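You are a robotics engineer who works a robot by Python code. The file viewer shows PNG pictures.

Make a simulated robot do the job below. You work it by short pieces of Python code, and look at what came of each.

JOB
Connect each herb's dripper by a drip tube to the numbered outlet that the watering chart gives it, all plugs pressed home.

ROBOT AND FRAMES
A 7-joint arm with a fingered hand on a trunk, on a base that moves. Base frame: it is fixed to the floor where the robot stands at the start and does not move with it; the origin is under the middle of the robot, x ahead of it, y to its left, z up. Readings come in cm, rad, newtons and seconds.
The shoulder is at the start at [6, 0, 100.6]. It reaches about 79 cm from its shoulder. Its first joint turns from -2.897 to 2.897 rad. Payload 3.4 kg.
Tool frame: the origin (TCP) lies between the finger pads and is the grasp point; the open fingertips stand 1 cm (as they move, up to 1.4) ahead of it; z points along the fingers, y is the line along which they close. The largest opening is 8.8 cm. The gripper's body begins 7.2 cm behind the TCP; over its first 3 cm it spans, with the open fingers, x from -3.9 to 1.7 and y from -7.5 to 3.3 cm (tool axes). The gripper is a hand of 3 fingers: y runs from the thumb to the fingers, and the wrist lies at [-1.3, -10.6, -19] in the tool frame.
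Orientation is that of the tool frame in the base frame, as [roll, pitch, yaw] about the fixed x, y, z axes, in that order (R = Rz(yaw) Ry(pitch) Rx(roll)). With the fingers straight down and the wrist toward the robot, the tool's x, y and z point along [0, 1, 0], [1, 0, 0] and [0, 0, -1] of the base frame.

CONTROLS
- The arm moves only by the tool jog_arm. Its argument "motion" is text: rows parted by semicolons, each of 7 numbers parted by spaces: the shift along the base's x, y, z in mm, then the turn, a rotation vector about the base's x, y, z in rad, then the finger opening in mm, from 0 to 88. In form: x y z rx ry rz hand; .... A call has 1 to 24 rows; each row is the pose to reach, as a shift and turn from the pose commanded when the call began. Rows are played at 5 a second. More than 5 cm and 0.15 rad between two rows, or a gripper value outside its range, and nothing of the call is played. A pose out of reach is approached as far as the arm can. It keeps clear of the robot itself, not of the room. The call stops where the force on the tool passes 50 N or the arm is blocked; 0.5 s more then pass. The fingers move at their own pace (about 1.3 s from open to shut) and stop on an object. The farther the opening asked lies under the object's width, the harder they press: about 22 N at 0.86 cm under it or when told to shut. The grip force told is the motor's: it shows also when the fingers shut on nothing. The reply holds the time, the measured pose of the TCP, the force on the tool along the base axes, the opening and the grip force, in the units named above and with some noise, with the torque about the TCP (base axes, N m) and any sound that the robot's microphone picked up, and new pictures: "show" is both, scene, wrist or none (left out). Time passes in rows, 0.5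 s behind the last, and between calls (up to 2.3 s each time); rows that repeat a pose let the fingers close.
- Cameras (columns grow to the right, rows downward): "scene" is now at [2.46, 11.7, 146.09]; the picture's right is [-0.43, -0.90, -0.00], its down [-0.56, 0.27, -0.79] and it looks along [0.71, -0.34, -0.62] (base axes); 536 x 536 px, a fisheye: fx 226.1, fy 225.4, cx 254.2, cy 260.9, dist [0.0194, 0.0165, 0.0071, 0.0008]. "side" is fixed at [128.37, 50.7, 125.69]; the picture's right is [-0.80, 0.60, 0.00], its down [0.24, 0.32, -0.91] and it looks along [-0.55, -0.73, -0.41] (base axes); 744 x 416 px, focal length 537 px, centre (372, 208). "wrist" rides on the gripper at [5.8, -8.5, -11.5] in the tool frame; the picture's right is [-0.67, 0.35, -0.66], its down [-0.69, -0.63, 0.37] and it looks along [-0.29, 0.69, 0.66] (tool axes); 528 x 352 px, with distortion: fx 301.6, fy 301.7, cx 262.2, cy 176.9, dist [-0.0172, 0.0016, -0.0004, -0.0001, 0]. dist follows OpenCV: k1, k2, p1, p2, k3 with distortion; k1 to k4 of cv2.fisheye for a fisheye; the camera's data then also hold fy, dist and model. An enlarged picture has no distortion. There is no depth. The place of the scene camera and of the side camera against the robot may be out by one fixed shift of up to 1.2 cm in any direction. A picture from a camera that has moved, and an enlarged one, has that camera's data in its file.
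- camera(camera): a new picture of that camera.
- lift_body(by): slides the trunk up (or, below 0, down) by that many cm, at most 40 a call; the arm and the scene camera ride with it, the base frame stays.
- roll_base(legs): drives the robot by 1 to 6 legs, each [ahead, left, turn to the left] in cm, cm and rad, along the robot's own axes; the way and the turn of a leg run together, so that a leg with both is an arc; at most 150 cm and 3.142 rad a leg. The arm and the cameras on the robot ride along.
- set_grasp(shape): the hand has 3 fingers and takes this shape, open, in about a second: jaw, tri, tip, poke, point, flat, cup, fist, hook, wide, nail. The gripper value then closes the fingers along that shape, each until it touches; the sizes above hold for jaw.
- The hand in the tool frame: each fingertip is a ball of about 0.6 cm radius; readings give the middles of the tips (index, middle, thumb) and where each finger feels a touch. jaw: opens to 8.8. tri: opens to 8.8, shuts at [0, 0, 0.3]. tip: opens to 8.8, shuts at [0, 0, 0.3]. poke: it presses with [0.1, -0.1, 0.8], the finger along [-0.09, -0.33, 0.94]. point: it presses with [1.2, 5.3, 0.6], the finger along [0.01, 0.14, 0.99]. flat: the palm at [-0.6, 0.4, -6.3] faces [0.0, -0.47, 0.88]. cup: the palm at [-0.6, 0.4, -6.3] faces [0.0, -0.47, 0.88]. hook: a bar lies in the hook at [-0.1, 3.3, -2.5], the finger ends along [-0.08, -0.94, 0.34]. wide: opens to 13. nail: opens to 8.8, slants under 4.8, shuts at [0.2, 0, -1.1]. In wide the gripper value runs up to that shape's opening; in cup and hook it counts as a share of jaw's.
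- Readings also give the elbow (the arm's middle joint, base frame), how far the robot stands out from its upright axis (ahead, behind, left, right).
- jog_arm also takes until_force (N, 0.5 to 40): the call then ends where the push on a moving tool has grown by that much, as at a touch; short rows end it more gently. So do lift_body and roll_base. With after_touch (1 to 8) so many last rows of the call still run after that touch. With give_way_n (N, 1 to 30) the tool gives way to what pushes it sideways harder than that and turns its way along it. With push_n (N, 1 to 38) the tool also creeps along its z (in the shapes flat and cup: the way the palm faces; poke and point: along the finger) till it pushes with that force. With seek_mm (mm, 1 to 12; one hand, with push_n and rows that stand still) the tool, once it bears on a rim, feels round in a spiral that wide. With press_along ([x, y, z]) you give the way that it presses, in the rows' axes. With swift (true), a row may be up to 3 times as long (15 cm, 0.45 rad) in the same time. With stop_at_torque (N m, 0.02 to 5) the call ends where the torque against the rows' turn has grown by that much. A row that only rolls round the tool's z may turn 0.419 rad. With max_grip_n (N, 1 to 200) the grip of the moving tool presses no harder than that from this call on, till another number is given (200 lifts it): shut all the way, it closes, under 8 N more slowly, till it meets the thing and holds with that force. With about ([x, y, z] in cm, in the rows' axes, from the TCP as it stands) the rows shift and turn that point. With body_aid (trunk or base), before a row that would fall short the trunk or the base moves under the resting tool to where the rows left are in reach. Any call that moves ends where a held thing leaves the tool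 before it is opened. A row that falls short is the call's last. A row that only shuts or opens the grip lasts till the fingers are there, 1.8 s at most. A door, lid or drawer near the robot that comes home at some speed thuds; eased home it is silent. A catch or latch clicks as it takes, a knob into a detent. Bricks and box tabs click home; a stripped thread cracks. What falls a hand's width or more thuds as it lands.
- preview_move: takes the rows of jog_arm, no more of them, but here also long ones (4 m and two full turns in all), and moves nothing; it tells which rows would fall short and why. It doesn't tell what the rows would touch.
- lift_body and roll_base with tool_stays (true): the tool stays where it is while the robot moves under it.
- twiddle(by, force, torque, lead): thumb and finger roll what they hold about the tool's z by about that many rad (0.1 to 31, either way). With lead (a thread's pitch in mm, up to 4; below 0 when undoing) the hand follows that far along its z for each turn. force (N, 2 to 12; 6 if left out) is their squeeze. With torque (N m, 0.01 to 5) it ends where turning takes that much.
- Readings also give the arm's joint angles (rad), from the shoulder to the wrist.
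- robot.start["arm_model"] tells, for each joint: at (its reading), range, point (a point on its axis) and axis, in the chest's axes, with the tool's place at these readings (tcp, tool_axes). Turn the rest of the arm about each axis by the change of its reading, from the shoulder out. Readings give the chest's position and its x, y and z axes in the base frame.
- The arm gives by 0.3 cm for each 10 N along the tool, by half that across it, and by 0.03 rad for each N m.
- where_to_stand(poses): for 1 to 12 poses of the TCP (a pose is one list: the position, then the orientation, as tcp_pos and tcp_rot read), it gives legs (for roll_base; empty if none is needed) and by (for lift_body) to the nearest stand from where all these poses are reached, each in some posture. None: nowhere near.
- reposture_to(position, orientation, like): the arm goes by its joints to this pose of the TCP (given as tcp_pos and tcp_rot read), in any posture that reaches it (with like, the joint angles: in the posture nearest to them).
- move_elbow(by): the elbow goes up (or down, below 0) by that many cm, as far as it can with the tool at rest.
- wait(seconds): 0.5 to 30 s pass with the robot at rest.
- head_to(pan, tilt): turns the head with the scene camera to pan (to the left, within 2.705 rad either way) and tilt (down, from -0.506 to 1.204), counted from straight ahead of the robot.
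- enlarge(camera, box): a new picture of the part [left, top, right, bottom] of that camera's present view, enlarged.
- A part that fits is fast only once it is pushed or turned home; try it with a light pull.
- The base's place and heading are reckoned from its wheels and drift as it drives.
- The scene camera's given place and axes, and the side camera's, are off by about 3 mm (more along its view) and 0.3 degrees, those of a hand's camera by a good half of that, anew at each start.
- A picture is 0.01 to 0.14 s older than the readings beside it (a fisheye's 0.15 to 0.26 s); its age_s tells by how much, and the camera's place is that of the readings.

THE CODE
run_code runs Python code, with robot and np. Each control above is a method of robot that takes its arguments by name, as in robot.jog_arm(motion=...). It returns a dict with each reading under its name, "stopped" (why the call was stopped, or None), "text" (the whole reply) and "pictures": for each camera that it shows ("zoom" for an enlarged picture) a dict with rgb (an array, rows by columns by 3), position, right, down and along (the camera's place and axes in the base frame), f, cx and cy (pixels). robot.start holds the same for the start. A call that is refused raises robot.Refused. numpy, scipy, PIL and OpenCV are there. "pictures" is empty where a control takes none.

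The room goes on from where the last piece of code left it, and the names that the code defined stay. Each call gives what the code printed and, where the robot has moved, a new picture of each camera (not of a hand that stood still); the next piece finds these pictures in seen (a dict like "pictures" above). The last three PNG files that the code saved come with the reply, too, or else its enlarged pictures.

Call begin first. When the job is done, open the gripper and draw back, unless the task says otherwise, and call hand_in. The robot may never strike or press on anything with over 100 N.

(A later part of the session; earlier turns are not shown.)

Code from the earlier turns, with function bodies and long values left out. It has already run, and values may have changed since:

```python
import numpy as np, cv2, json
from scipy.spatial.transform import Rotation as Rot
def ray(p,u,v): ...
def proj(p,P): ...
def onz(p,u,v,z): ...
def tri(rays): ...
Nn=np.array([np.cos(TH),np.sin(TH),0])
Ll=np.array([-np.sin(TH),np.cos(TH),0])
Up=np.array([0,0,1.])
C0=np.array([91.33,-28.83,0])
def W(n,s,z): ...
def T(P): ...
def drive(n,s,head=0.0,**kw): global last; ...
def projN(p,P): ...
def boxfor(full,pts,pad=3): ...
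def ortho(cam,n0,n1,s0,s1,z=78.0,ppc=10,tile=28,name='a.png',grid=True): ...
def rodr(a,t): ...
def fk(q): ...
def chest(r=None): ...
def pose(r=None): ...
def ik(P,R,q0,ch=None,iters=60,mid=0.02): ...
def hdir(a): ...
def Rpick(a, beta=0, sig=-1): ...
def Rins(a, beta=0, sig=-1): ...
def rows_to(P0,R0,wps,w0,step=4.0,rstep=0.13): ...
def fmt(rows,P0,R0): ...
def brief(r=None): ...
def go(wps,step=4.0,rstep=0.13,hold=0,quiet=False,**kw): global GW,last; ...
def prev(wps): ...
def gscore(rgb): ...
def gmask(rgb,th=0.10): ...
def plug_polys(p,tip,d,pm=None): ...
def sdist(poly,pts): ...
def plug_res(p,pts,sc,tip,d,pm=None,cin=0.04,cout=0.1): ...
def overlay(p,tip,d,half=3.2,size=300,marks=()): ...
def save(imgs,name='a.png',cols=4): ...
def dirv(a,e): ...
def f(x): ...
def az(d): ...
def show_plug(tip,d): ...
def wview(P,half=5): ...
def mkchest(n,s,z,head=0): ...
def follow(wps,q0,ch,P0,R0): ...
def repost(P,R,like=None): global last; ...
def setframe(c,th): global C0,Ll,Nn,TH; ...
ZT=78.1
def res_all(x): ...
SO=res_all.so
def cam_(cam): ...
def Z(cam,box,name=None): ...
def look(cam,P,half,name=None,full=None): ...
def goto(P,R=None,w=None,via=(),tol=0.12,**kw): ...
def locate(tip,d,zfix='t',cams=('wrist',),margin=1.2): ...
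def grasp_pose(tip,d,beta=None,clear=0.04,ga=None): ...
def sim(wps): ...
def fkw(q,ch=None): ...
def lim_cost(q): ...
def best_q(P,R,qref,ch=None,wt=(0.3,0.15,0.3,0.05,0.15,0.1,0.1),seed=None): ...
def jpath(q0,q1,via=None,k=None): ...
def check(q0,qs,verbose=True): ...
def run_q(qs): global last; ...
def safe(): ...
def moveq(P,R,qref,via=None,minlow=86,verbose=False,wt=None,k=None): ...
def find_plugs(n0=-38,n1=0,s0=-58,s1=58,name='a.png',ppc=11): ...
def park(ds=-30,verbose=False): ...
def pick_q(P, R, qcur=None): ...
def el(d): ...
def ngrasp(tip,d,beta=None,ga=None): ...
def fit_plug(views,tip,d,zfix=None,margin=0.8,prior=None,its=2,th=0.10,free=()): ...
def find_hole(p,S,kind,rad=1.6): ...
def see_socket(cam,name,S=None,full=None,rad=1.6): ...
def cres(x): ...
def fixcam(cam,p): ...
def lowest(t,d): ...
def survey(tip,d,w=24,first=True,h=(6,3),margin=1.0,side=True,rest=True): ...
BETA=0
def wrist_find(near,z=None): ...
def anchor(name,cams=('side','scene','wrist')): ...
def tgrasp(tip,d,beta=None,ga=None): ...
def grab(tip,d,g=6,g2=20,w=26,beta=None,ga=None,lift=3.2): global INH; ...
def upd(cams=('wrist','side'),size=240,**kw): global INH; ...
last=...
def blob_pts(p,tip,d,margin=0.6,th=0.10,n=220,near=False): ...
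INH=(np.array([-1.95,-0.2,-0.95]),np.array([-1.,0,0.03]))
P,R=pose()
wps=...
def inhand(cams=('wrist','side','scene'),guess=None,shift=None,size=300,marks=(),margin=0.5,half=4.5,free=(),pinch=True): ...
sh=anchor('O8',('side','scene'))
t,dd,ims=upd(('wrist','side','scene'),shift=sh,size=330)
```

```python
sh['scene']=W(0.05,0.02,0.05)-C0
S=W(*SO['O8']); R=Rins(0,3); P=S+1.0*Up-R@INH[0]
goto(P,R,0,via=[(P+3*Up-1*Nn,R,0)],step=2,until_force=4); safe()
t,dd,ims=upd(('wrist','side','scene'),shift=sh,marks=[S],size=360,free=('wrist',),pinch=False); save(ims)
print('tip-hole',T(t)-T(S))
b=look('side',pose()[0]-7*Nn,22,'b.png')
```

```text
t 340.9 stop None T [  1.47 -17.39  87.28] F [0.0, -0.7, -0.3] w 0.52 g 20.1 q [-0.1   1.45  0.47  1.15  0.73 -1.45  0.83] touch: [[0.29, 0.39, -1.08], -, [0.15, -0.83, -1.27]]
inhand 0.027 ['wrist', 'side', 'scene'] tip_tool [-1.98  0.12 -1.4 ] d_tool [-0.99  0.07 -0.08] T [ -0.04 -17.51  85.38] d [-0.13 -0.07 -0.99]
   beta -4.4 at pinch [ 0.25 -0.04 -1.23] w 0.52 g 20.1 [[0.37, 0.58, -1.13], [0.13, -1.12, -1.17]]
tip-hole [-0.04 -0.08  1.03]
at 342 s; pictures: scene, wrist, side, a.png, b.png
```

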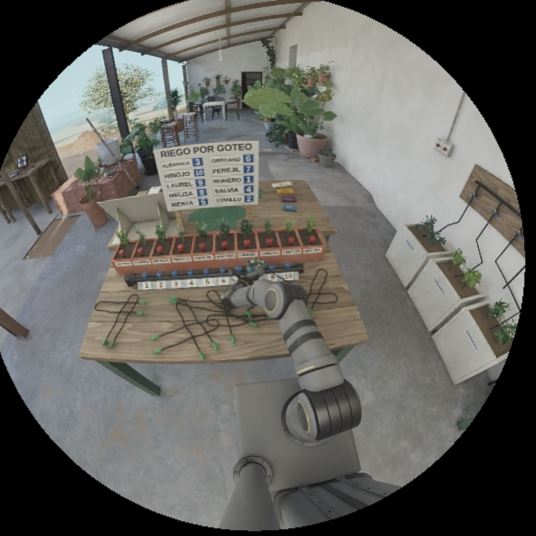

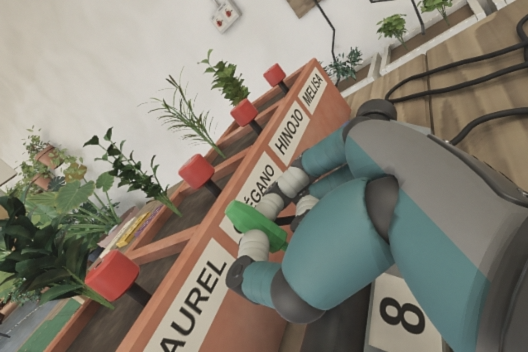

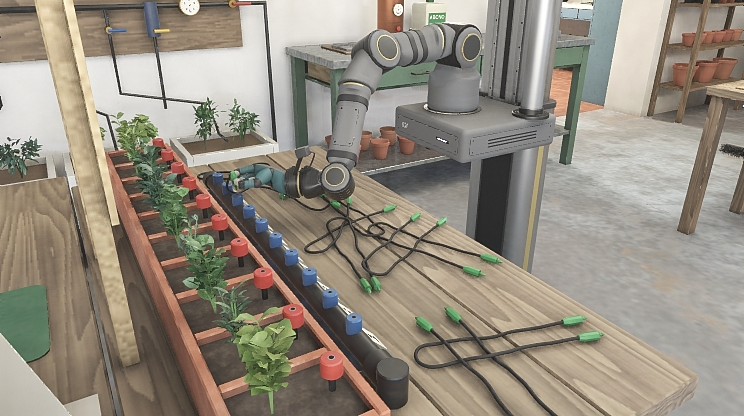

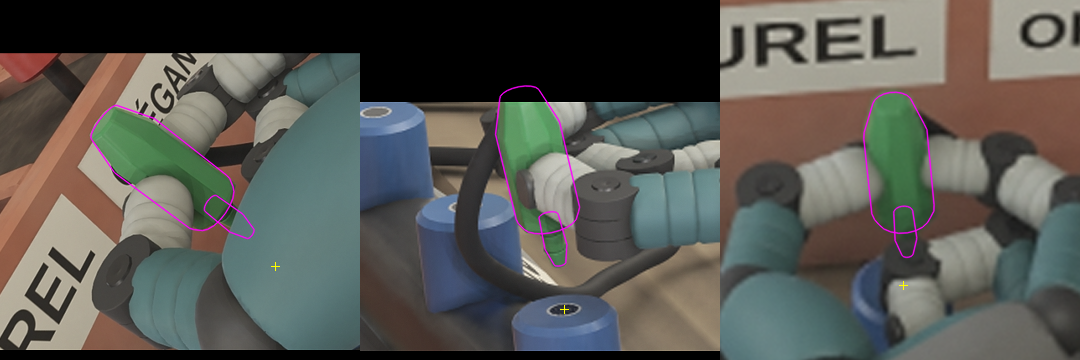

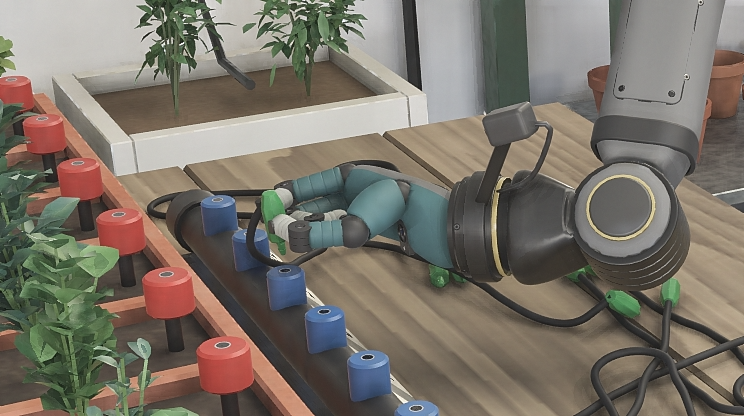

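```python
P,R=pose(); e=S-t
go([(P+e*[1,1,0]-0.3*Up,R,0)],hold=1,quiet=True)
P1=P+e
go([(P1-1.2*Up,R,0)],step=0.15,until_force=4); print('depth',P1[2]-pose()[0][2],last['moment'])
t,dd,ims=upd(('wrist','side','scene'),shift=sh,marks=[S],size=360,free=('wrist',),pinch=False); save(ims)
print('tip-hole',T(t)-T(S))
b=look('side',S+1.5*Up,5,'b.png')
```

```text
t 345.4 stop stopped in row 11: the force on the tool changed by as much as was asked; the commanded pose now lies on the row's line, as far along as the tool got T [  1.52 -17.45  85.89] F [0.0, 1.1, -0.1] w 0.52 g 20.2 q [-0.11  1.5   0.46  1.1   0.73 -1.44  0.84] touch: [[0.25, 0.37, -1.12], -, [0.32, -0.72, -1.16]]
depth 0.3602900407031058 [0.02, 0.01, -0.03]
inhand 0.028 ['wrist', 'side', 'scene'] tip_tool [-1.94 -0.02 -1.45] d_tool [-0.99  0.06 -0.08] T [ -0.03 -17.42  84.04] d [-0.14 -0.06 -0.99]
   beta -4.7 at pinch [ 0.25 -0.15 -1.27] w 0.52 g 20.2 [[0.37, 0.58, -1.13], [0.2, -1.14, -1.2]]
tip-hole [-0.03  0.01 -0.31]
at 345 s; pictures: scene, wrist, side, a.png, b.png
```

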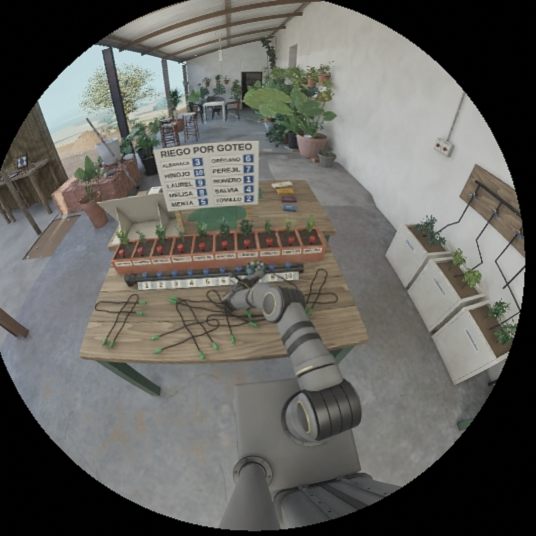

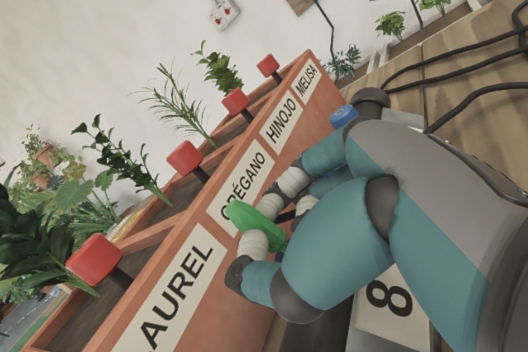

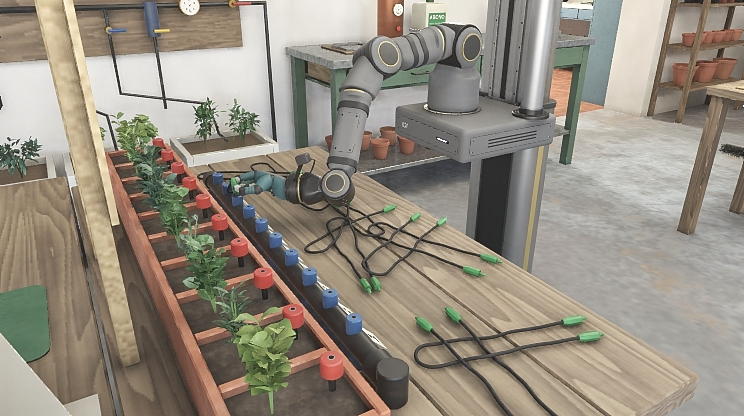

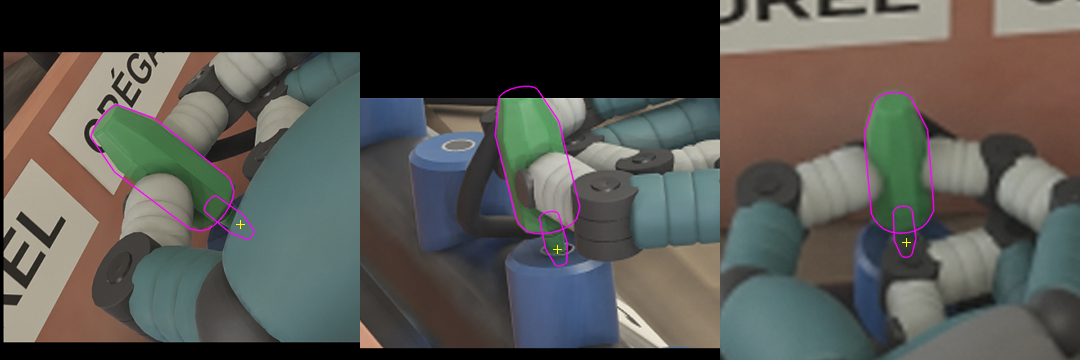

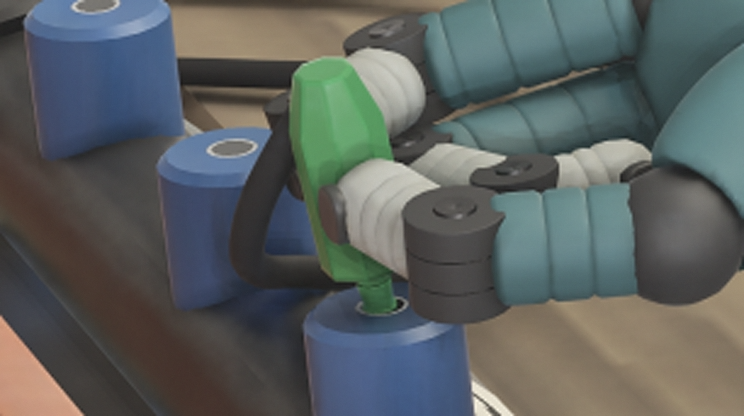

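```python
P,R=pose()
for k in range(5):
    go([(P+(k+1)*0.22*np.array(0.5*dd+0.5*-Up),R,0)],hold=2,quiet=True)
    print('depth %.2f'%(P1[2]-pose()[0][2]),last['stopped'],last.get('mean force'),last['wrist_force'],last['width'],last.get('touch'),[l for l in last['text'].split('\n') if 'sound' in l or 'click' in l])
    if last['stopped'] or last['wrist_force'][2]>22: break
t,dd,ims=upd(('wrist','side','scene'),shift=sh,marks=[S],size=360,free=('wrist',),pinch=False); save(ims)
print('tip-hole',T(t)-T(S))
b=look('side',S+1.5*Up,5,'b.png')
```

```text
depth 0.40 None [0.49, 0.7, 4.43] [0.9, 1.2, 5.2] 0.52 [[0.3, 0.42, -1.09], None, [0.2, -0.76, -1.18]] []
depth 0.59 None [0.45, -0.28, 8.13] [0.4, 0.0, 8.4] 0.52 [[0.25, 0.41, -1.06], None, [0.33, -0.75, -1.18]] []
depth 0.81 None [-0.01, -0.07, 12.72] [-0.8, -0.1, 12.8] 0.53 [[0.28, 0.43, -1.09], None, [0.49, -0.8, -1.16]] []
depth 1.25 None [-0.91, -0.43, 13.25] [-0.3, -0.4, 10.7] 0.6 [[0.31, 0.36, -1.06], None, [0.43, -0.76, -1.15]] []
depth 1.28 None [-1.32, -2.63, 13.78] [-2.3, -2.8, 13.7] 0.6 [[0.29, 0.4, -1.1], None, [0.34, -0.74, -1.2]] []
inhand 0.024 ['wrist', 'side', 'scene'] tip_tool [-1.75 -0.24 -1.38] d_tool [-1.   -0.02 -0.01] T [ -0.09 -17.38  83.31] d [-0.07  0.02 -1.  ]
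   beta -0.8 at pinch [ 0.25 -0.2  -1.35] w 0.6 g 19.5 [[0.37, 0.58, -1.13], [0.42, -1.14, -1.2]]
tip-hole [-0.09  0.05 -1.04]
at 349 s; pictures: scene, wrist, side, a.png, b.png
```

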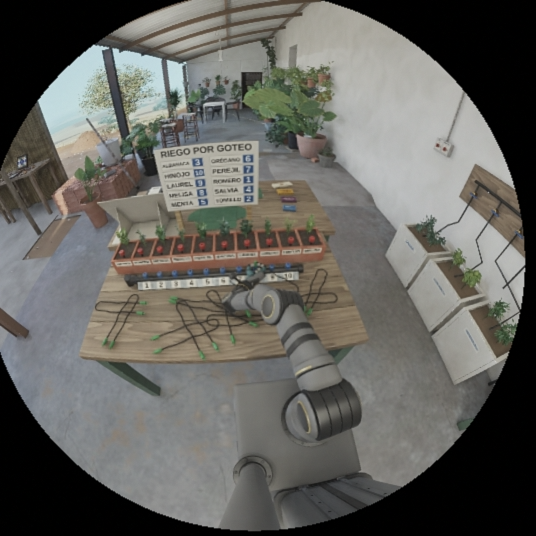

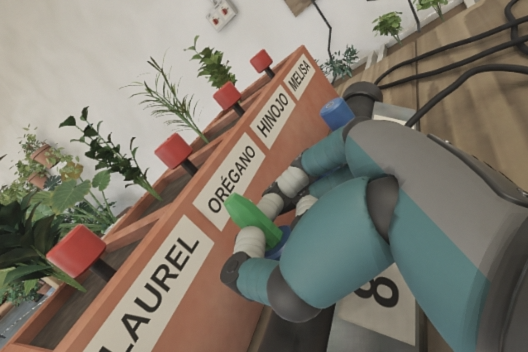

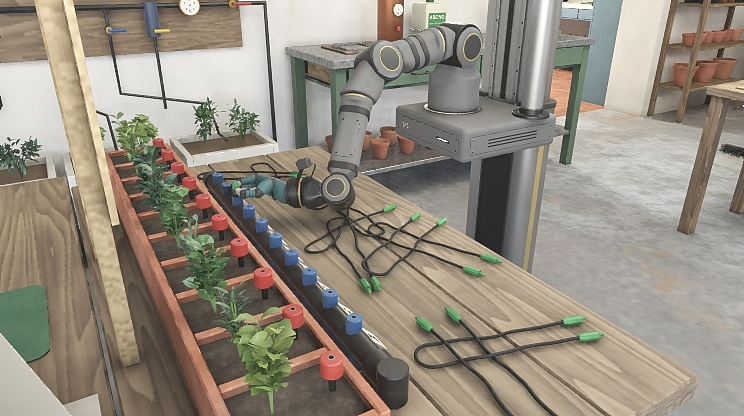

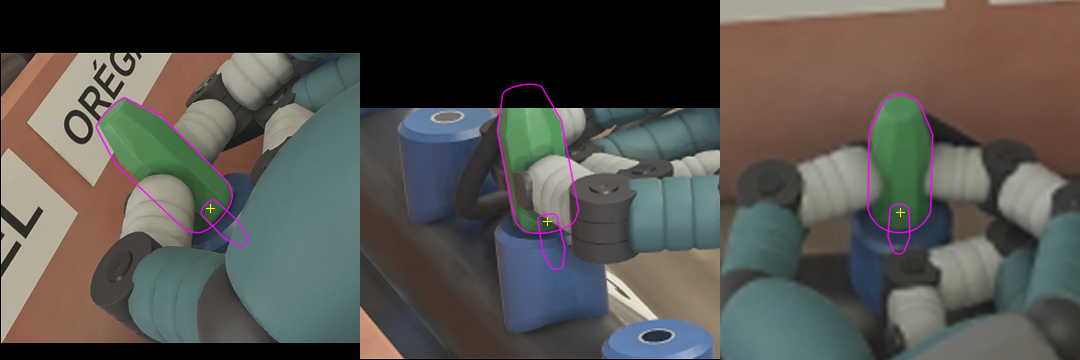

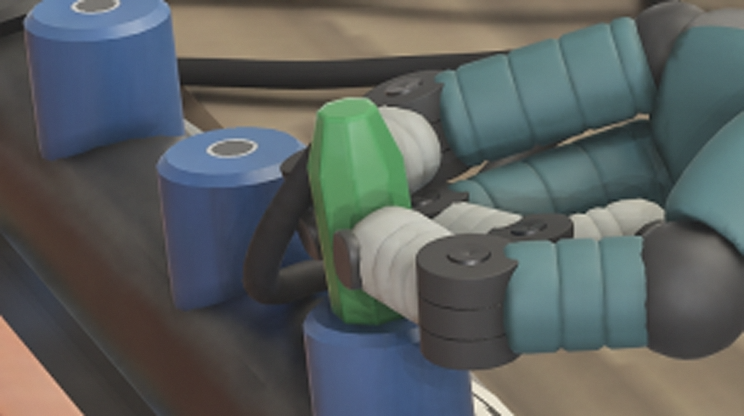

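```python
def snd(): return [l for l in last['text'].split('\n') if 'sound' in l or 'click' in l or 'heard' in l]
def dz(v,hold=2,**kw):
    go([(pose()[0]+v*Up,None,None)],hold=hold,quiet=True,**kw); print('dz',v,'z %.2f'%pose()[0][2],last['stopped'],last.get('mean force'),last['width'],snd())
dz(-0.12); dz(0.25); dz(0.15); dz(0.1)
if last['mean force'][2]>-2: dz(0.1)
dz(-0.15)
go([(None,None,26)],hold=4,quiet=True)
P,R=pose()
go([(P-2*R[:,2]+0.3*Up,R,26),(P-5*R[:,2]+3*Up,R,26),(P-7*R[:,2]+10*Up,R,26)],step=1.2,until_force=5)
b=look('side',S+1.5*Up,5,'b.png')
park(); PL=find_plugs(s0=-58,s1=10)
```

```text
dz -0.12 z 84.81 None [-3.08, -3.37, 15.9] 0.61 []
dz 0.25 z 84.84 None [-2.61, -3.53, 13.44] 0.61 []
dz 0.15 z 84.93 None [-3.58, -1.93, 10.81] 0.61 []
dz 0.1 z 84.94 None [-3.22, -1.98, 8.52] 0.61 []
dz 0.1 z 84.97 None [-3.52, -1.39, 6.3] 0.61 []
dz -0.15 z 84.96 None [-3.45, -2.21, 7.54] 0.61 []
t 362.4 stop None T [ -5.57 -17.25  94.88] F [0.2, 0.6, 0.6] w 2.58 g 0.0 q [-0.    1.08  0.55  1.7   0.83 -1.62  0.91]
t 368.1 stop None T [-32.08 -54.93 100.98] F [0.4, 0.4, -0.6] w 2.58 g 0.1 q [ 1.5   0.58  1.23  1.93  1.72 -1.4  -1.83]
0:(-13.6,-23.2,91,A8.3) 1:(-21.5,-13.4,-160,A5.3) 2:(-22.1,-33.4,151,A4.9) 3:(-23.1,-35.1,144,A4.9) 4:(-20.5,-23.9,-73,A10.0) 5:(-25.2,-16.2,-123,A4.9) 6:(-31.9,-6.8,-168,A4.4) 7:(-34.1,-1.1,-152,A4.4) 8:(-37.2,3.7,-152,A4.5)
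at 368 s; pictures: scene, wrist, side, b.png, a.png
```

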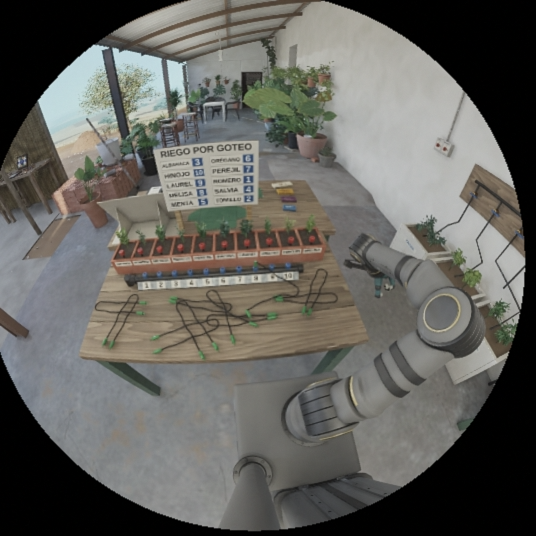

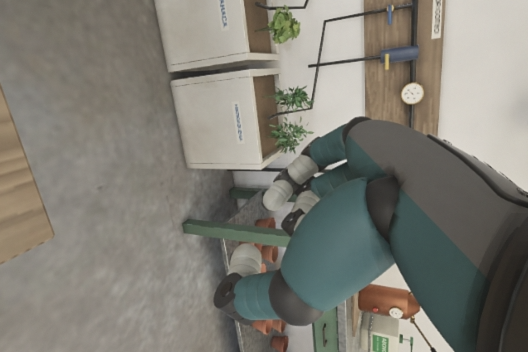

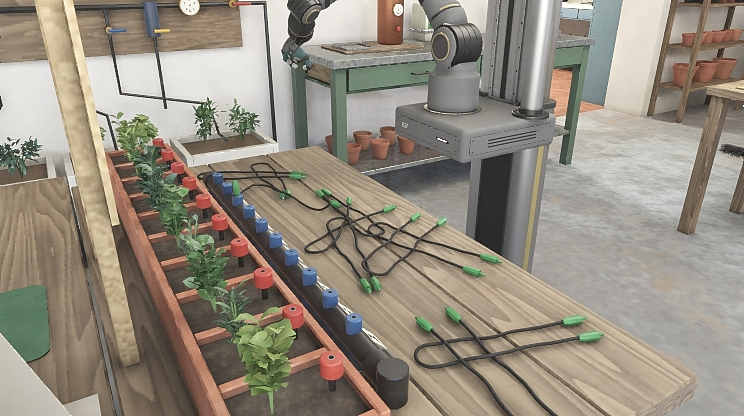

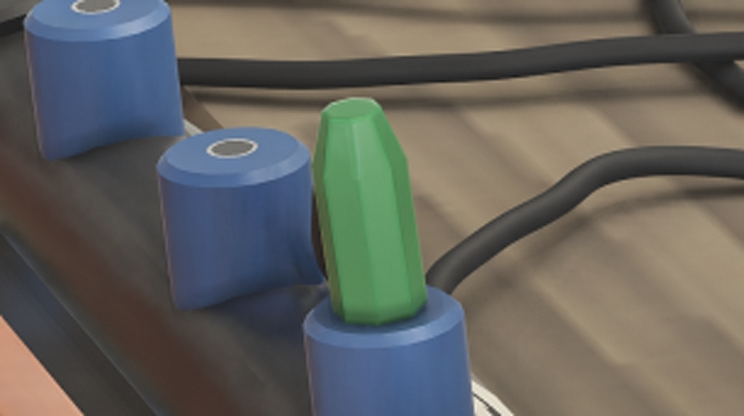

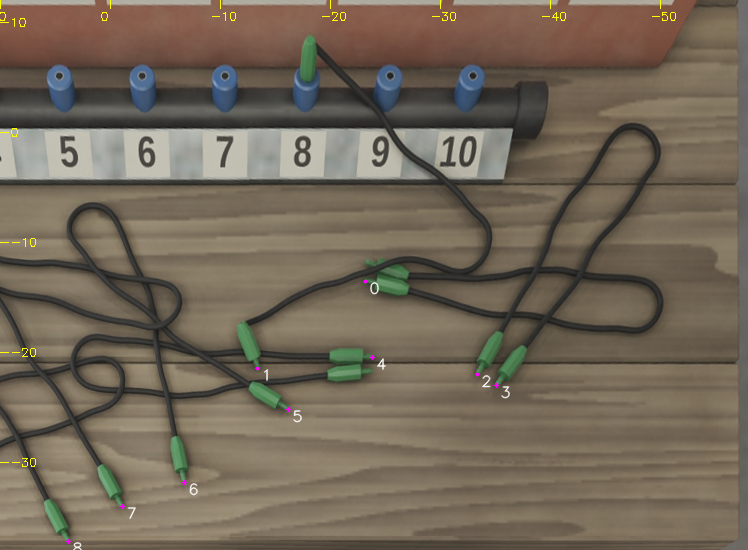

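```python
def survey(tip,d,w=26,first=True,h=(5.5,3),margin=0.9,side=True,rest=True):
    P,R=tgrasp(tip,d*[1,1,0]/np.linalg.norm(d[:2])); c=tip-2*d; vs=[]
    if first:
        q,cst=pick_q(P,R); moveq(P+12*Up,R,q)
    go([(P+h[0]*Up+4*R[:,1]-5*R[:,0],R,w)],hold=2,quiet=True); safe(); vs.append(look('wrist',c,4.5))
    go([(P+h[1]*Up-0.5*R[:,1]-1.5*R[:,0],R,w)],hold=2,quiet=True); safe(); vs.append(look('wrist',c,4.5))
    u=proj(cam_('side'),c)
    if side and 30<u[0]<720 and u[1]<400: vs.append(look('side',c,4.5))
    survey.vs=vs
    t,dd,e=fit_plug(vs,tip,d,margin=margin,free=('side',),its=3); lo=lowest(t,dd)-ZT
    if rest and lo<0.1:
        t,dd,e=fit_plug(vs,t,dd,margin=0.4,free=('side',),its=1,prior=lambda t,dd:np.array([(lowest(t,dd)-ZT)*3]))
    print('fit %.3f low %.2f'%(e,lo),end=' '); show_plug(t,dd)
    return t,dd,[overlay(v,t,dd,size=260) for v in fit_plug.views]
tip,d,ims=survey(PL[1][0]+0.4*Up,PL[1][1]); save(ims)
```

```text
t 371.6 stop None T [-19.29 -12.71  90.34] F [-0.9, 0.1, 0.4] w 2.58 g 0.0 q [ 0.23  0.93  1.02  1.72  1.78 -1.53 -0.67]
fit 0.013 low -0.14 tip [-21.31 -13.5   78.16] az -149.3 el -35.6
at 374 s; pictures: scene, wrist, side, a.png
```

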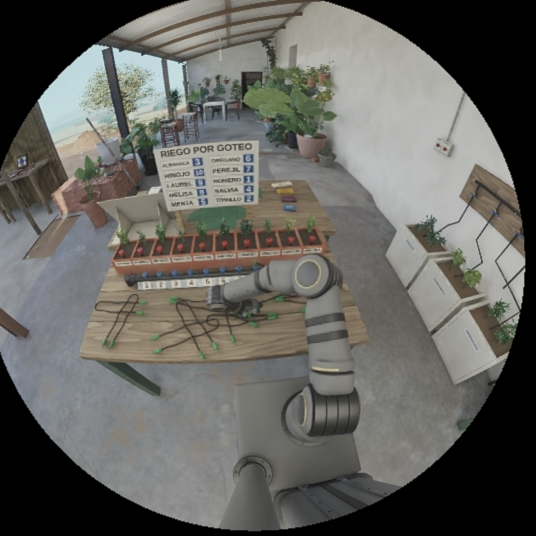

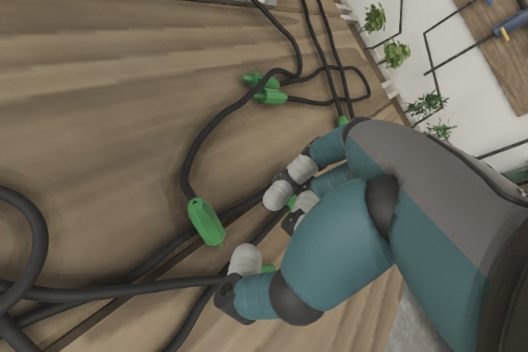

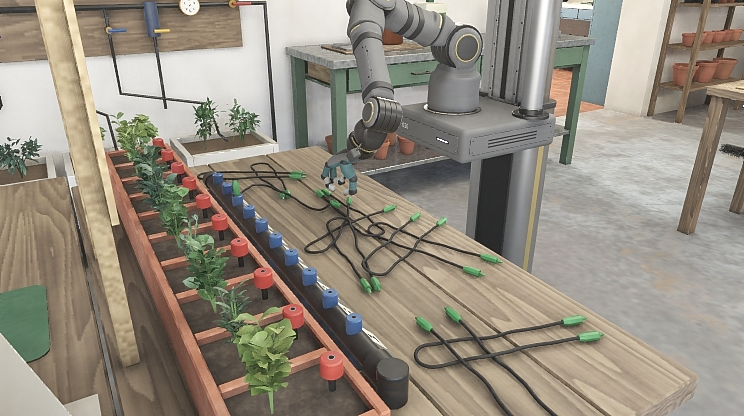

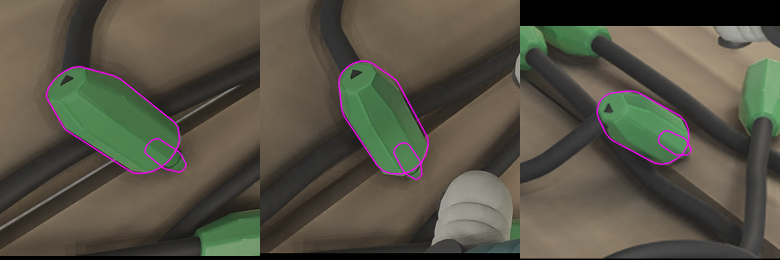

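```python
GA=2.6
P,R=tgrasp(tip,d)
goto(P-3*R[:,2]+1*Up,R,26); safe()
def grab(tip,d,g=6,g2=20,w=26,beta=None,ga=None,lift=3.2,dzb=0.0):
    global INH
    P,R=tgrasp(tip,d,beta,ga); P=P-dzb*R[:,2]; flat=(P+R@[0.25,0,-0.4])[2]<ZT+0.3 and abs(el(d))<10
    goto(P-1.4*R[:,2],R,w); safe()
    if flat:
        go([(P+0.7*R[:,2],R,w)],step=0.3,until_force=2.5,quiet=True)
    else: goto(P,R,w,step=0.4,until_force=3.5)
    print('down',flat,R.T@(pose()[0]-P),last['wrist_force'],last.get('touch'))
    go([(None,None,0)],hold=6,max_grip_n=g,quiet=True,**(dict(push_n=3) if flat else {}))
    P,R=pose(); INH=(R.T@(tip-P),R.T@d); print('w',last['width'],last['fingertips'][0::2],'expected',INH)
    if last['width']<0.25: raise RuntimeError('empty grip')
    if lift: go([(P+lift*Up,None,0)],step=0.8,hold=1,max_grip_n=g2); safe()
grab(tip,d)
ims=upd(size=300)[2]
last=robot.wait(seconds=3)
ims+=upd(size=300)[2]; save(ims)
```

```text
t 376.5 stop None T [-20.74 -13.26  82.32] F [0.2, 0.1, -0.4] w 2.58 g 0.1 q [ 0.27  0.95  0.77  2.27  0.9  -1.22  0.3 ]
t 378.1 stop None T [-19.88 -12.83  79.9 ] F [0.6, 0.0, 0.3] w 2.58 g 0.1 q [ 0.23  1.03  0.72  2.19  0.85 -1.22  0.32]
t 379.5 stop None T [-19.18 -12.31  78.89] F [-0.2, -1.0, -0.9] w 2.58 g 0.0 q [ 0.2   1.07  0.7   2.14  0.84 -1.23  0.3 ]
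down False [ 0.06 -0.09 -0.03] [-0.2, -1.0, -0.9] None
w 0.49 [[0.29, 0.71, -1.01], [0.19, -1.26, -1.09]] expected (array([-2.4 , -0.05, -0.82]), array([-1., -0.,  0.]))
t 383.6 stop None T [-19.22 -12.36  82.12] F [0.3, -0.7, -0.2] w 0.34 g 20.1 q [ 0.25  0.97  0.77  2.19  0.92 -1.21  0.25] touch: [[-0.12, 0.24, -0.52], -, [-0.3, -0.93, -0.43]]
inhand 0.027 ['wrist', 'side'] tip_tool [-1.71 -0.59 -0.82] d_tool [-0.98 -0.05 -0.19] T [-21.13 -12.81  81.79] d [-0.81 -0.42 -0.41]
   beta -11.1 at pinch [ 0.25 -0.49 -0.44] w 0.34 g 20.1 [[0.29, 0.71, -1.01], [0.11, -1.24, -1.09]]
inhand 0.044 ['wrist', 'side'] tip_tool [-0.68 -1.24 -0.85] d_tool [-0.86 -0.36 -0.37] T [-20.74 -11.82  82.43] d [-0.97 -0.15 -0.2 ]
   beta -23.1 at pinch [ 0.25 -0.85 -0.45] w 0.0 g 19.4 [[0.37, 0.14, -1.09], [0.24, -0.6, -1.28]]
at 387 s; pictures: scene, wrist, side, a.png
```

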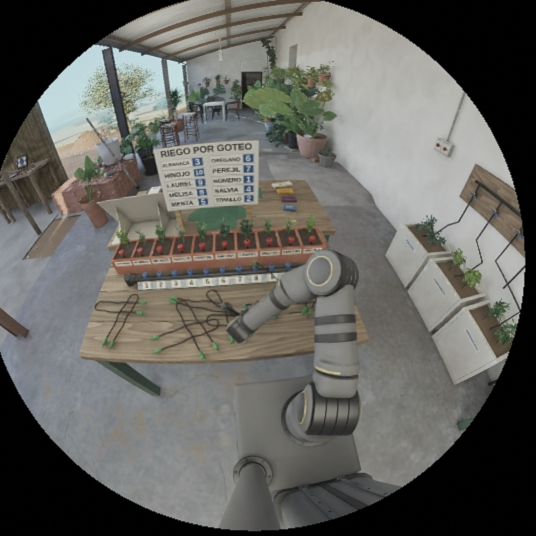

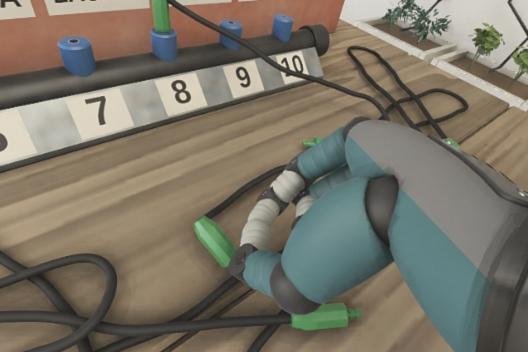

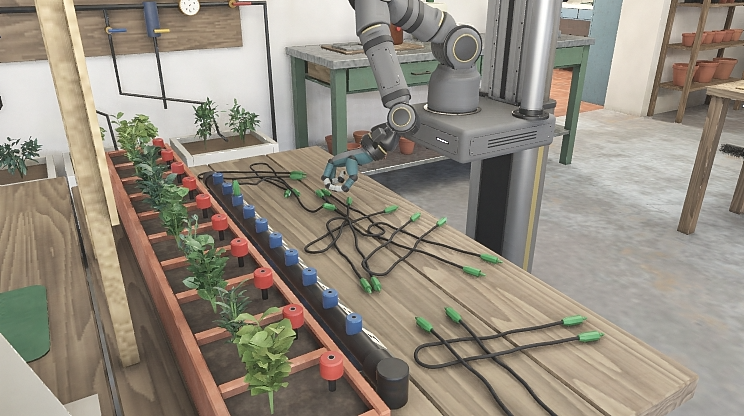

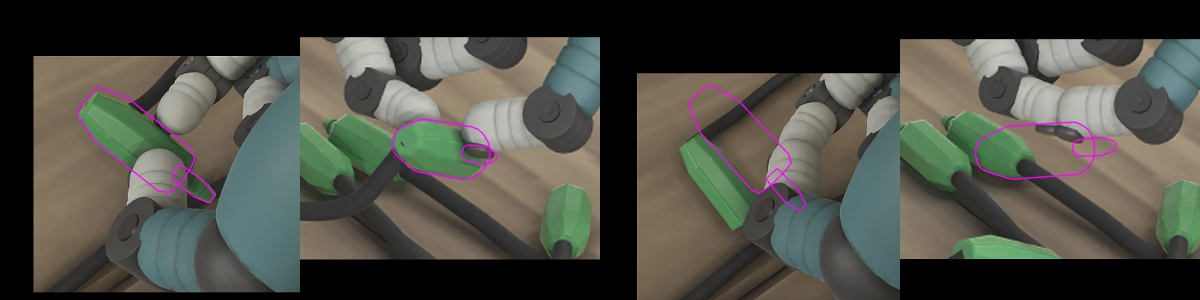

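```python
def tgrasp(tip,d,beta=None,ga=None):
    R=Rpick(az(d),(BETA if beta is None else beta)+el(d)); P=tip-(ga or GA)*d-R@np.array([0.25,-0.2,-1.15])
    return P,R
go([(None,None,26)],hold=3,quiet=True)
go([(pose()[0]+5*Up,Rpick(-150,-10),26)],hold=2,quiet=True)
tip,d=wrist_find(W(-17,-12.5,78.8))
if d@hdir(-160)<0: tip,d=tip-4.6*d,-d
tip,d,ims=survey(tip,d,first=False); save(ims)
```

```text
blob [-17.72 -11.84  78.9 ] az 178
  blob [-20.33 -20.96  78.9 ] az -90
  blob [-21.69 -19.99  78.9 ] az -66
  blob [-24.03 -13.9   78.9 ] az -123
fit 0.019 low 0.81 tip [-19.71 -11.48  79.02] az -172.7 el -27.4
at 393 s; pictures: scene, wrist, side, a.png
```

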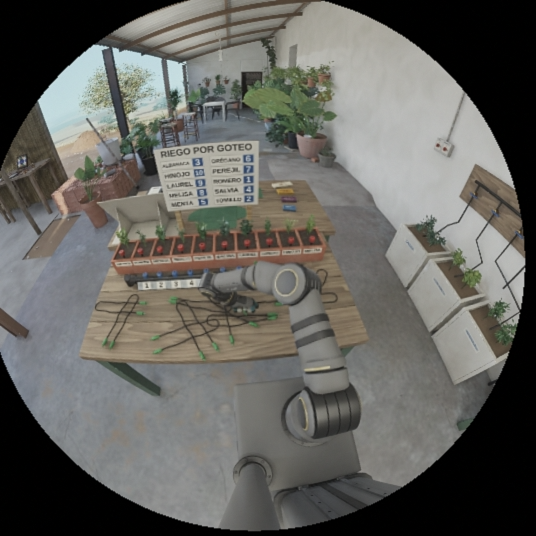

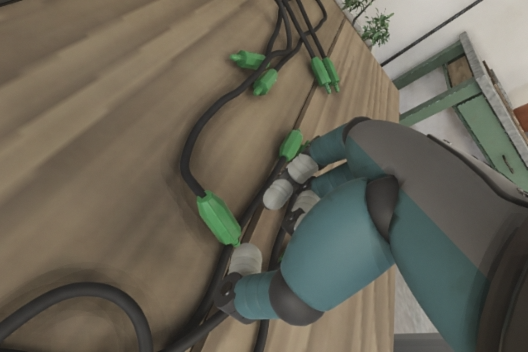

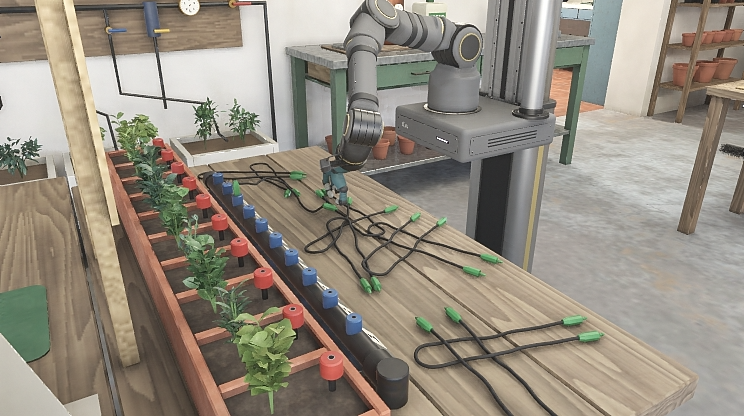

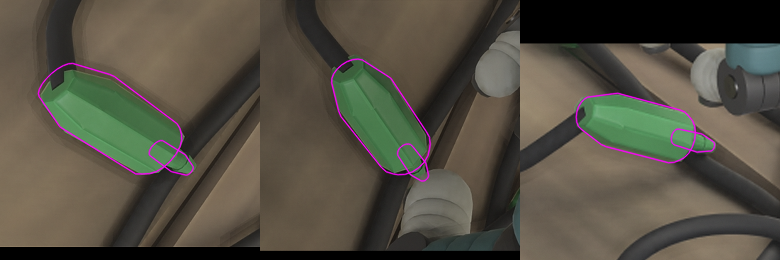

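```python
def seat(guess=None,size=260,margin=0.6):
    global INH
    P,R=pose(); g=guess or INH; tip,d=P+R@g[0],R@g[1]
    v=look('wrist',P+R@np.array([0.2,-0.2,-1.1]),4.2)
    ft=last['fingertips']; ym=0.5*(0.5*(ft[0][1]+ft[2][1])+-0.25)
    def tool(t,dd):
        tt,dt=R.T@(t-P),R.T@dd; return tt,dt,tt+dt*(0.25-tt[0])/dt[0]
    def pr(t,dd):
        tt,dt,pc=tool(t,dd); return np.r_[(pc[1]-ym)*5,dt[1]*4,(tt[0]-g[0][0])*0.1,(dt[2]-g[1][2])*0.3,(pc[2]+1.15)*0.1]
    t,dd,e=fit_plug([v],tip,d,margin=margin,prior=pr,th=0.12); tt,dt,pc=tool(t,dd); INH=(tt,dt)
    print('seat z %.2f tipx %.2f beta %.1f fit %.3f'%(pc[2],tt[0],np.degrees(np.arctan2(dt[2],-dt[0])),e),'w',last['width'],'g',last['grip_force'],'touch',last.get('touch'))
    return pc[2],overlay(v,t,dd,size=size)
def grab(tip,d,g=5,g2=20,w=26,beta=None,ga=None,lift=3.2,tries=3):
    global INH
    ims=[]
    P,R=tgrasp(tip,d,beta,ga); flat=(tip-2.6*d)[2]<ZT+0.95 and abs(el(d))<9
    goto(P-2.0*R[:,2],R,w); safe()
    if flat: go([(P+0.9*R[:,2],R,w)],step=0.3,until_force=2.5,quiet=True)
    else: goto(P,R,w,step=0.4,until_force=3.5)
    print('down',flat,R.T@(pose()[0]-P),last['wrist_force'],last.get('touch'))
    for k in range(tries):
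        go([(None,None,0)],hold=5,max_grip_n=g if flat else 3,quiet=True,**(dict(push_n=3) if flat else {}))
        if last['width']<0.25: raise RuntimeError('empty grip')
        P,R=pose(); INH=(np.array([0.25-(ga or GA),-0.25,-1.15]),np.array([-1.,0,0]))
        z,im=seat(); ims.append(im); ex=INH[0][0]-(0.25-(ga or GA))
        ok=(-1.27<z<-1.03 or (flat and -1.35<z<-0.95)) and abs(ex)<0.35
        if ok or k==tries-1: break
        go([(None,None,21)],hold=3,quiet=True)
        tgt=P+R@np.array([ex if abs(ex)>0.2 else 0,0,0 if flat else z+1.15]); flat=False
        goto(tgt,R,21,until_force=3.5,tol=0.06)
    grab.ims=ims; grab.ok=ok
    if not ok: save(ims); raise RuntimeError('grip not centred')
    go([(P+lift*Up,None,0)],step=0.8,hold=1,max_grip_n=g2); safe()
    z,im=seat(); ims.append(im)
    return ims
ims=grab(tip,d)
last=robot.wait(seconds=3); ims.append(seat()[1]); save(ims)
```

```text
t 395.7 stop None T [-18.04 -11.37  80.81] F [-0.1, 0.7, 1.5] w 2.61 g 0.0 q [-0.01  1.04  0.7   1.83  1.48 -1.29  0.16]
t 398.5 stop None T [-16.96 -11.33  79.05] F [0.6, 0.3, 0.3] w 2.61 g 0.0 q [-0.02  1.11  0.68  1.75  1.45 -1.29  0.15]
down False [0.1  0.   0.08] [0.6, 0.3, 0.3] None
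seat z -0.74 tipx -2.63 beta -7.8 fit 0.027 w 0.63 g 3.2 touch [[0.14, 0.29, -0.6], None, [0.13, -0.78, -0.65]]
t 404.7 stop None T [-16.99 -11.28  78.52] F [-0.2, -0.1, 0.0] w 2.15 g 0.0 q [-0.03  1.13  0.67  1.75  1.44 -1.29  0.15]
seat z -1.54 tipx -2.39 beta 1.5 fit 0.028 w 0.57 g 3.4 touch [[0.28, 0.4, -1.25], None, [0.34, -0.73, -1.28]]
t 410.8 stop None T [-17.3  -11.33  78.86] F [-0.1, 0.4, 0.0] w 2.12 g 0.1 q [-0.03  1.11  0.68  1.76  1.44 -1.29  0.16]
seat z -1.31 tipx -2.16 beta 17.0 fit 0.018 w 0.63 g 3.2 touch [[0.38, 0.36, -1.2], None, [0.21, -0.79, -1.29]]
Traceback (most recent call last):
  File "code48", line 36, in <module>
    ims=grab(tip,d)
  File "code48", line 32, in grab
    if not ok: save(ims); raise RuntimeError('grip not centred')
                          ^^^^^^^^^^^^^^^^^^^^^^^^^^^^^^^^^^^^^^
RuntimeError: grip not centred
at 413 s; pictures: scene, wrist, side, a.png
```

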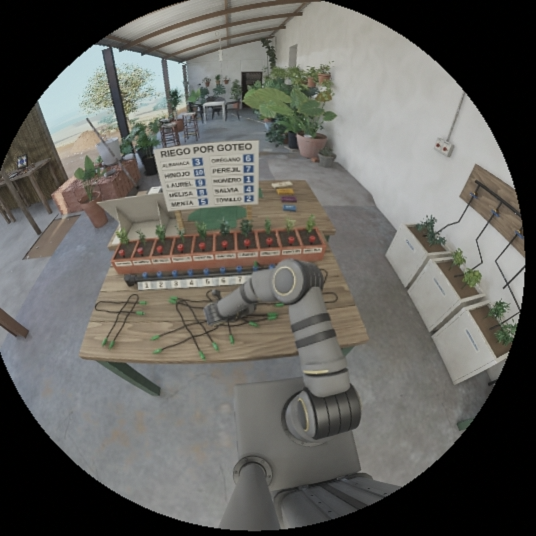

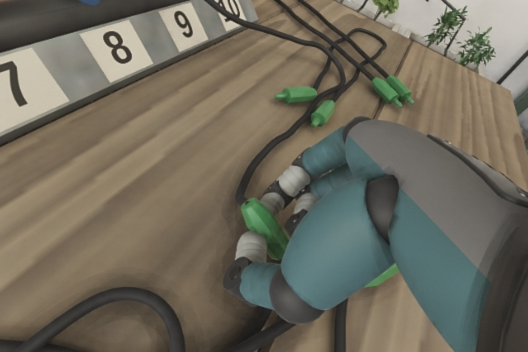

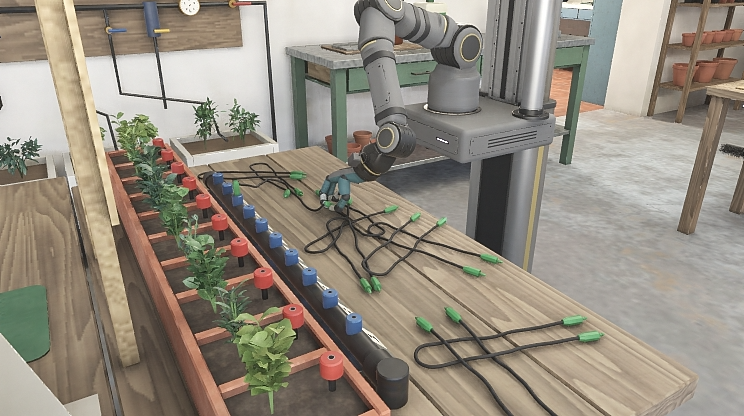

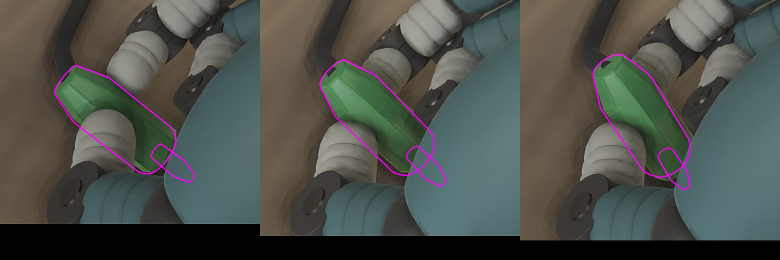

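```python
def reseat(dzt,dx=0,rot=0,g=3):
    P,R=pose(); pc=P+R@np.array([0.25,-0.2,-1.1])
    go([(None,None,21)],hold=3,quiet=True)
    R2=R@Rot.from_euler('y',np.radians(rot)).as_matrix()
    goto(pc+R@np.array([dx,0,dzt])-R2@np.array([0.25,-0.2,-1.1]),R2,21,until_force=3.5,tol=0.06)
    go([(None,None,0)],hold=5,max_grip_n=g,quiet=True)
    return seat()
z,im=reseat(-0.22); ims=[im]
if -1.22<z<-0.92:
    go([(pose()[0]+2.4*Up,None,0)],step=0.8,hold=1,max_grip_n=20); ims.append(seat()[1])
    last=robot.wait(seconds=3); ims.append(seat()[1])
save(ims)
```

```text
t 416.6 stop None T [-17.49 -11.34  79.07] F [0.0, 0.0, 0.7] w 2.05 g 0.1 q [-0.03  1.1   0.68  1.77  1.45 -1.29  0.16]
seat z -1.11 tipx -2.62 beta 11.5 fit 0.019 w 0.74 g 3.1 touch [[0.37, 0.41, -1.24], None, [0.27, -0.84, -1.25]]
t 419.9 stop None T [-17.41 -11.29  81.56] F [0.5, 0.5, -0.5] w 0.61 g 19.7 q [-0.    1.03  0.71  1.81  1.49 -1.3   0.13] touch: [[0.28, 0.38, -1.24], -, [0.23, -0.67, -1.42]]
seat z -1.60 tipx -2.66 beta 14.5 fit 0.021 w 0.61 g 19.7 touch [[0.28, 0.38, -1.24], None, [0.23, -0.67, -1.42]]
seat z -1.60 tipx -2.66 beta 14.6 fit 0.021 w 0.61 g 19.6 touch [[0.32, 0.46, -1.2], None, [0.16, -0.73, -1.37]]
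at 424 s; pictures: scene, wrist, side, a.png
```

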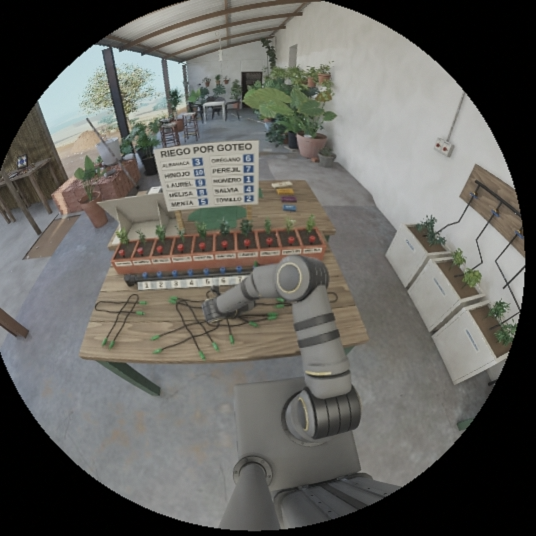

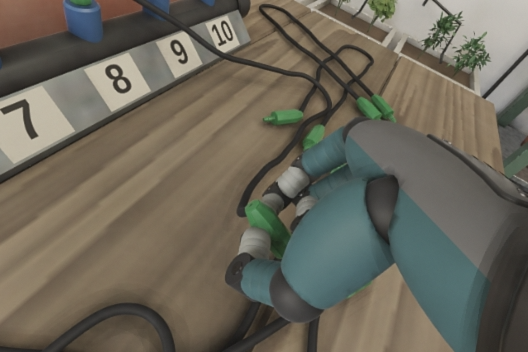

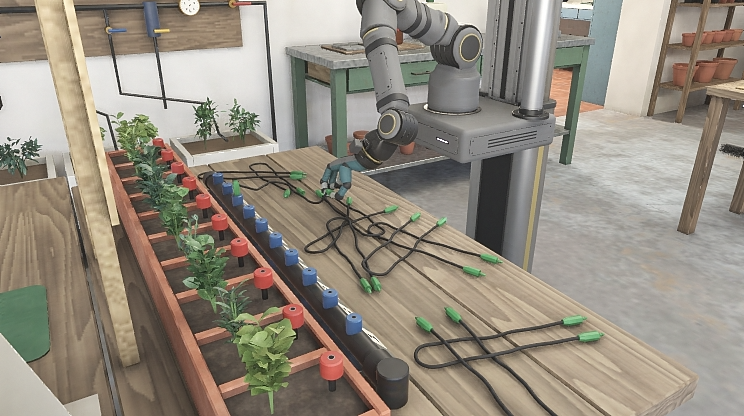

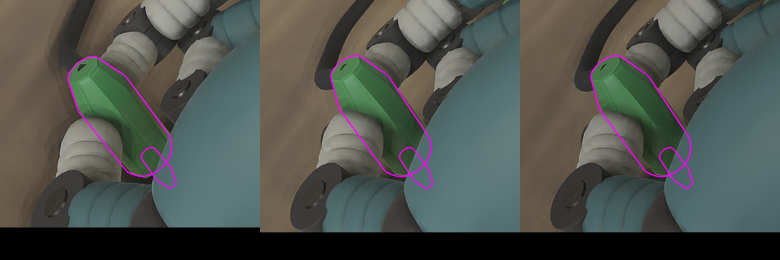

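```python
last=robot.wait(seconds=5); z,im=seat(); print(last['fingertips'])
def ins_R(a,maxup=2):
    # tool orientation with heading a that makes the held plug vertical (but keeps the hand pitched down by at least maxup deg)
    d=INH[1]; b=np.degrees(np.arctan2(d[2],-d[0])); R=Rins(a,max(b,maxup))
    r=np.arcsin(np.clip(d[1],-.2,.2))
    return R@Rot.from_euler('z',r).as_matrix()
def carry(name,a=0,h=3.0,via=None,zc=None):
    S=W(*SO[name]); R=ins_R(a); P=S+h*Up-R@INH[0]; P0,R0=pose()
    zc=zc or (98 if name[0]=='D' else 94)
    Pa=P-6*hdir(a); Pa[2]=zc
    Pm=via if via is not None else np.r_[(0.7*P0+0.3*Pa)[:2],max(P0[2]+6,90)]
    Rm=Rot.from_rotvec(0.35*Rot.from_matrix(R@R0.T).as_rotvec()).as_matrix()@R0
    return [(Pm,Rm,0),(Pa,R,0),(P,R,0)]
if z>-1.68:
    sh=anchor('D10',('side','scene'))
    wps=carry('D10',a=-10); print(prev(wps)); 
    go(wps[:2],step=2.5,rstep=0.1,hold=1); safe()
    z,im2=seat(); save([im,im2])
    b=look('side',pose()[0]-7*Nn+8*Ll-5*Up,28,'b.png')
```

```text
seat z -1.60 tipx -2.66 beta 14.4 fit 0.021 w 0.61 g 19.9 touch [[0.3, 0.36, -1.22], None, [0.14, -0.64, -1.4]]
[[0.29, 0.69, -1.16], [-0.72, -0.21, -4.92], [0.26, -0.92, -1.3]]
anchor {'side': [-0.06, 0.02, -0.04], 'scene': [0.04, 0.0, 0.04]}
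every row is in reach
fingertips at the last pose, as now bent (base frame): [[96.4, -75.8, 96.5], [92.9, -73.8, 96.5], [96.7, -74.1, 96.5]]
t 432.8 stop None T [  4.9  -43.23  97.92] F [0.1, 0.3, -0.9] w 0.57 g 20.5 q [ 0.36  1.06  0.41  1.29  0.88 -1.    0.56] touch: [[0.32, 0.44, -1.16], -, [0.23, -0.66, -1.38]]
seat z -1.99 tipx -2.57 beta 11.8 fit 0.022 w 0.57 g 20.5 touch [[0.32, 0.44, -1.16], None, [0.23, -0.66, -1.38]]
at 433 s; pictures: scene, wrist, side, a.png, b.png
```

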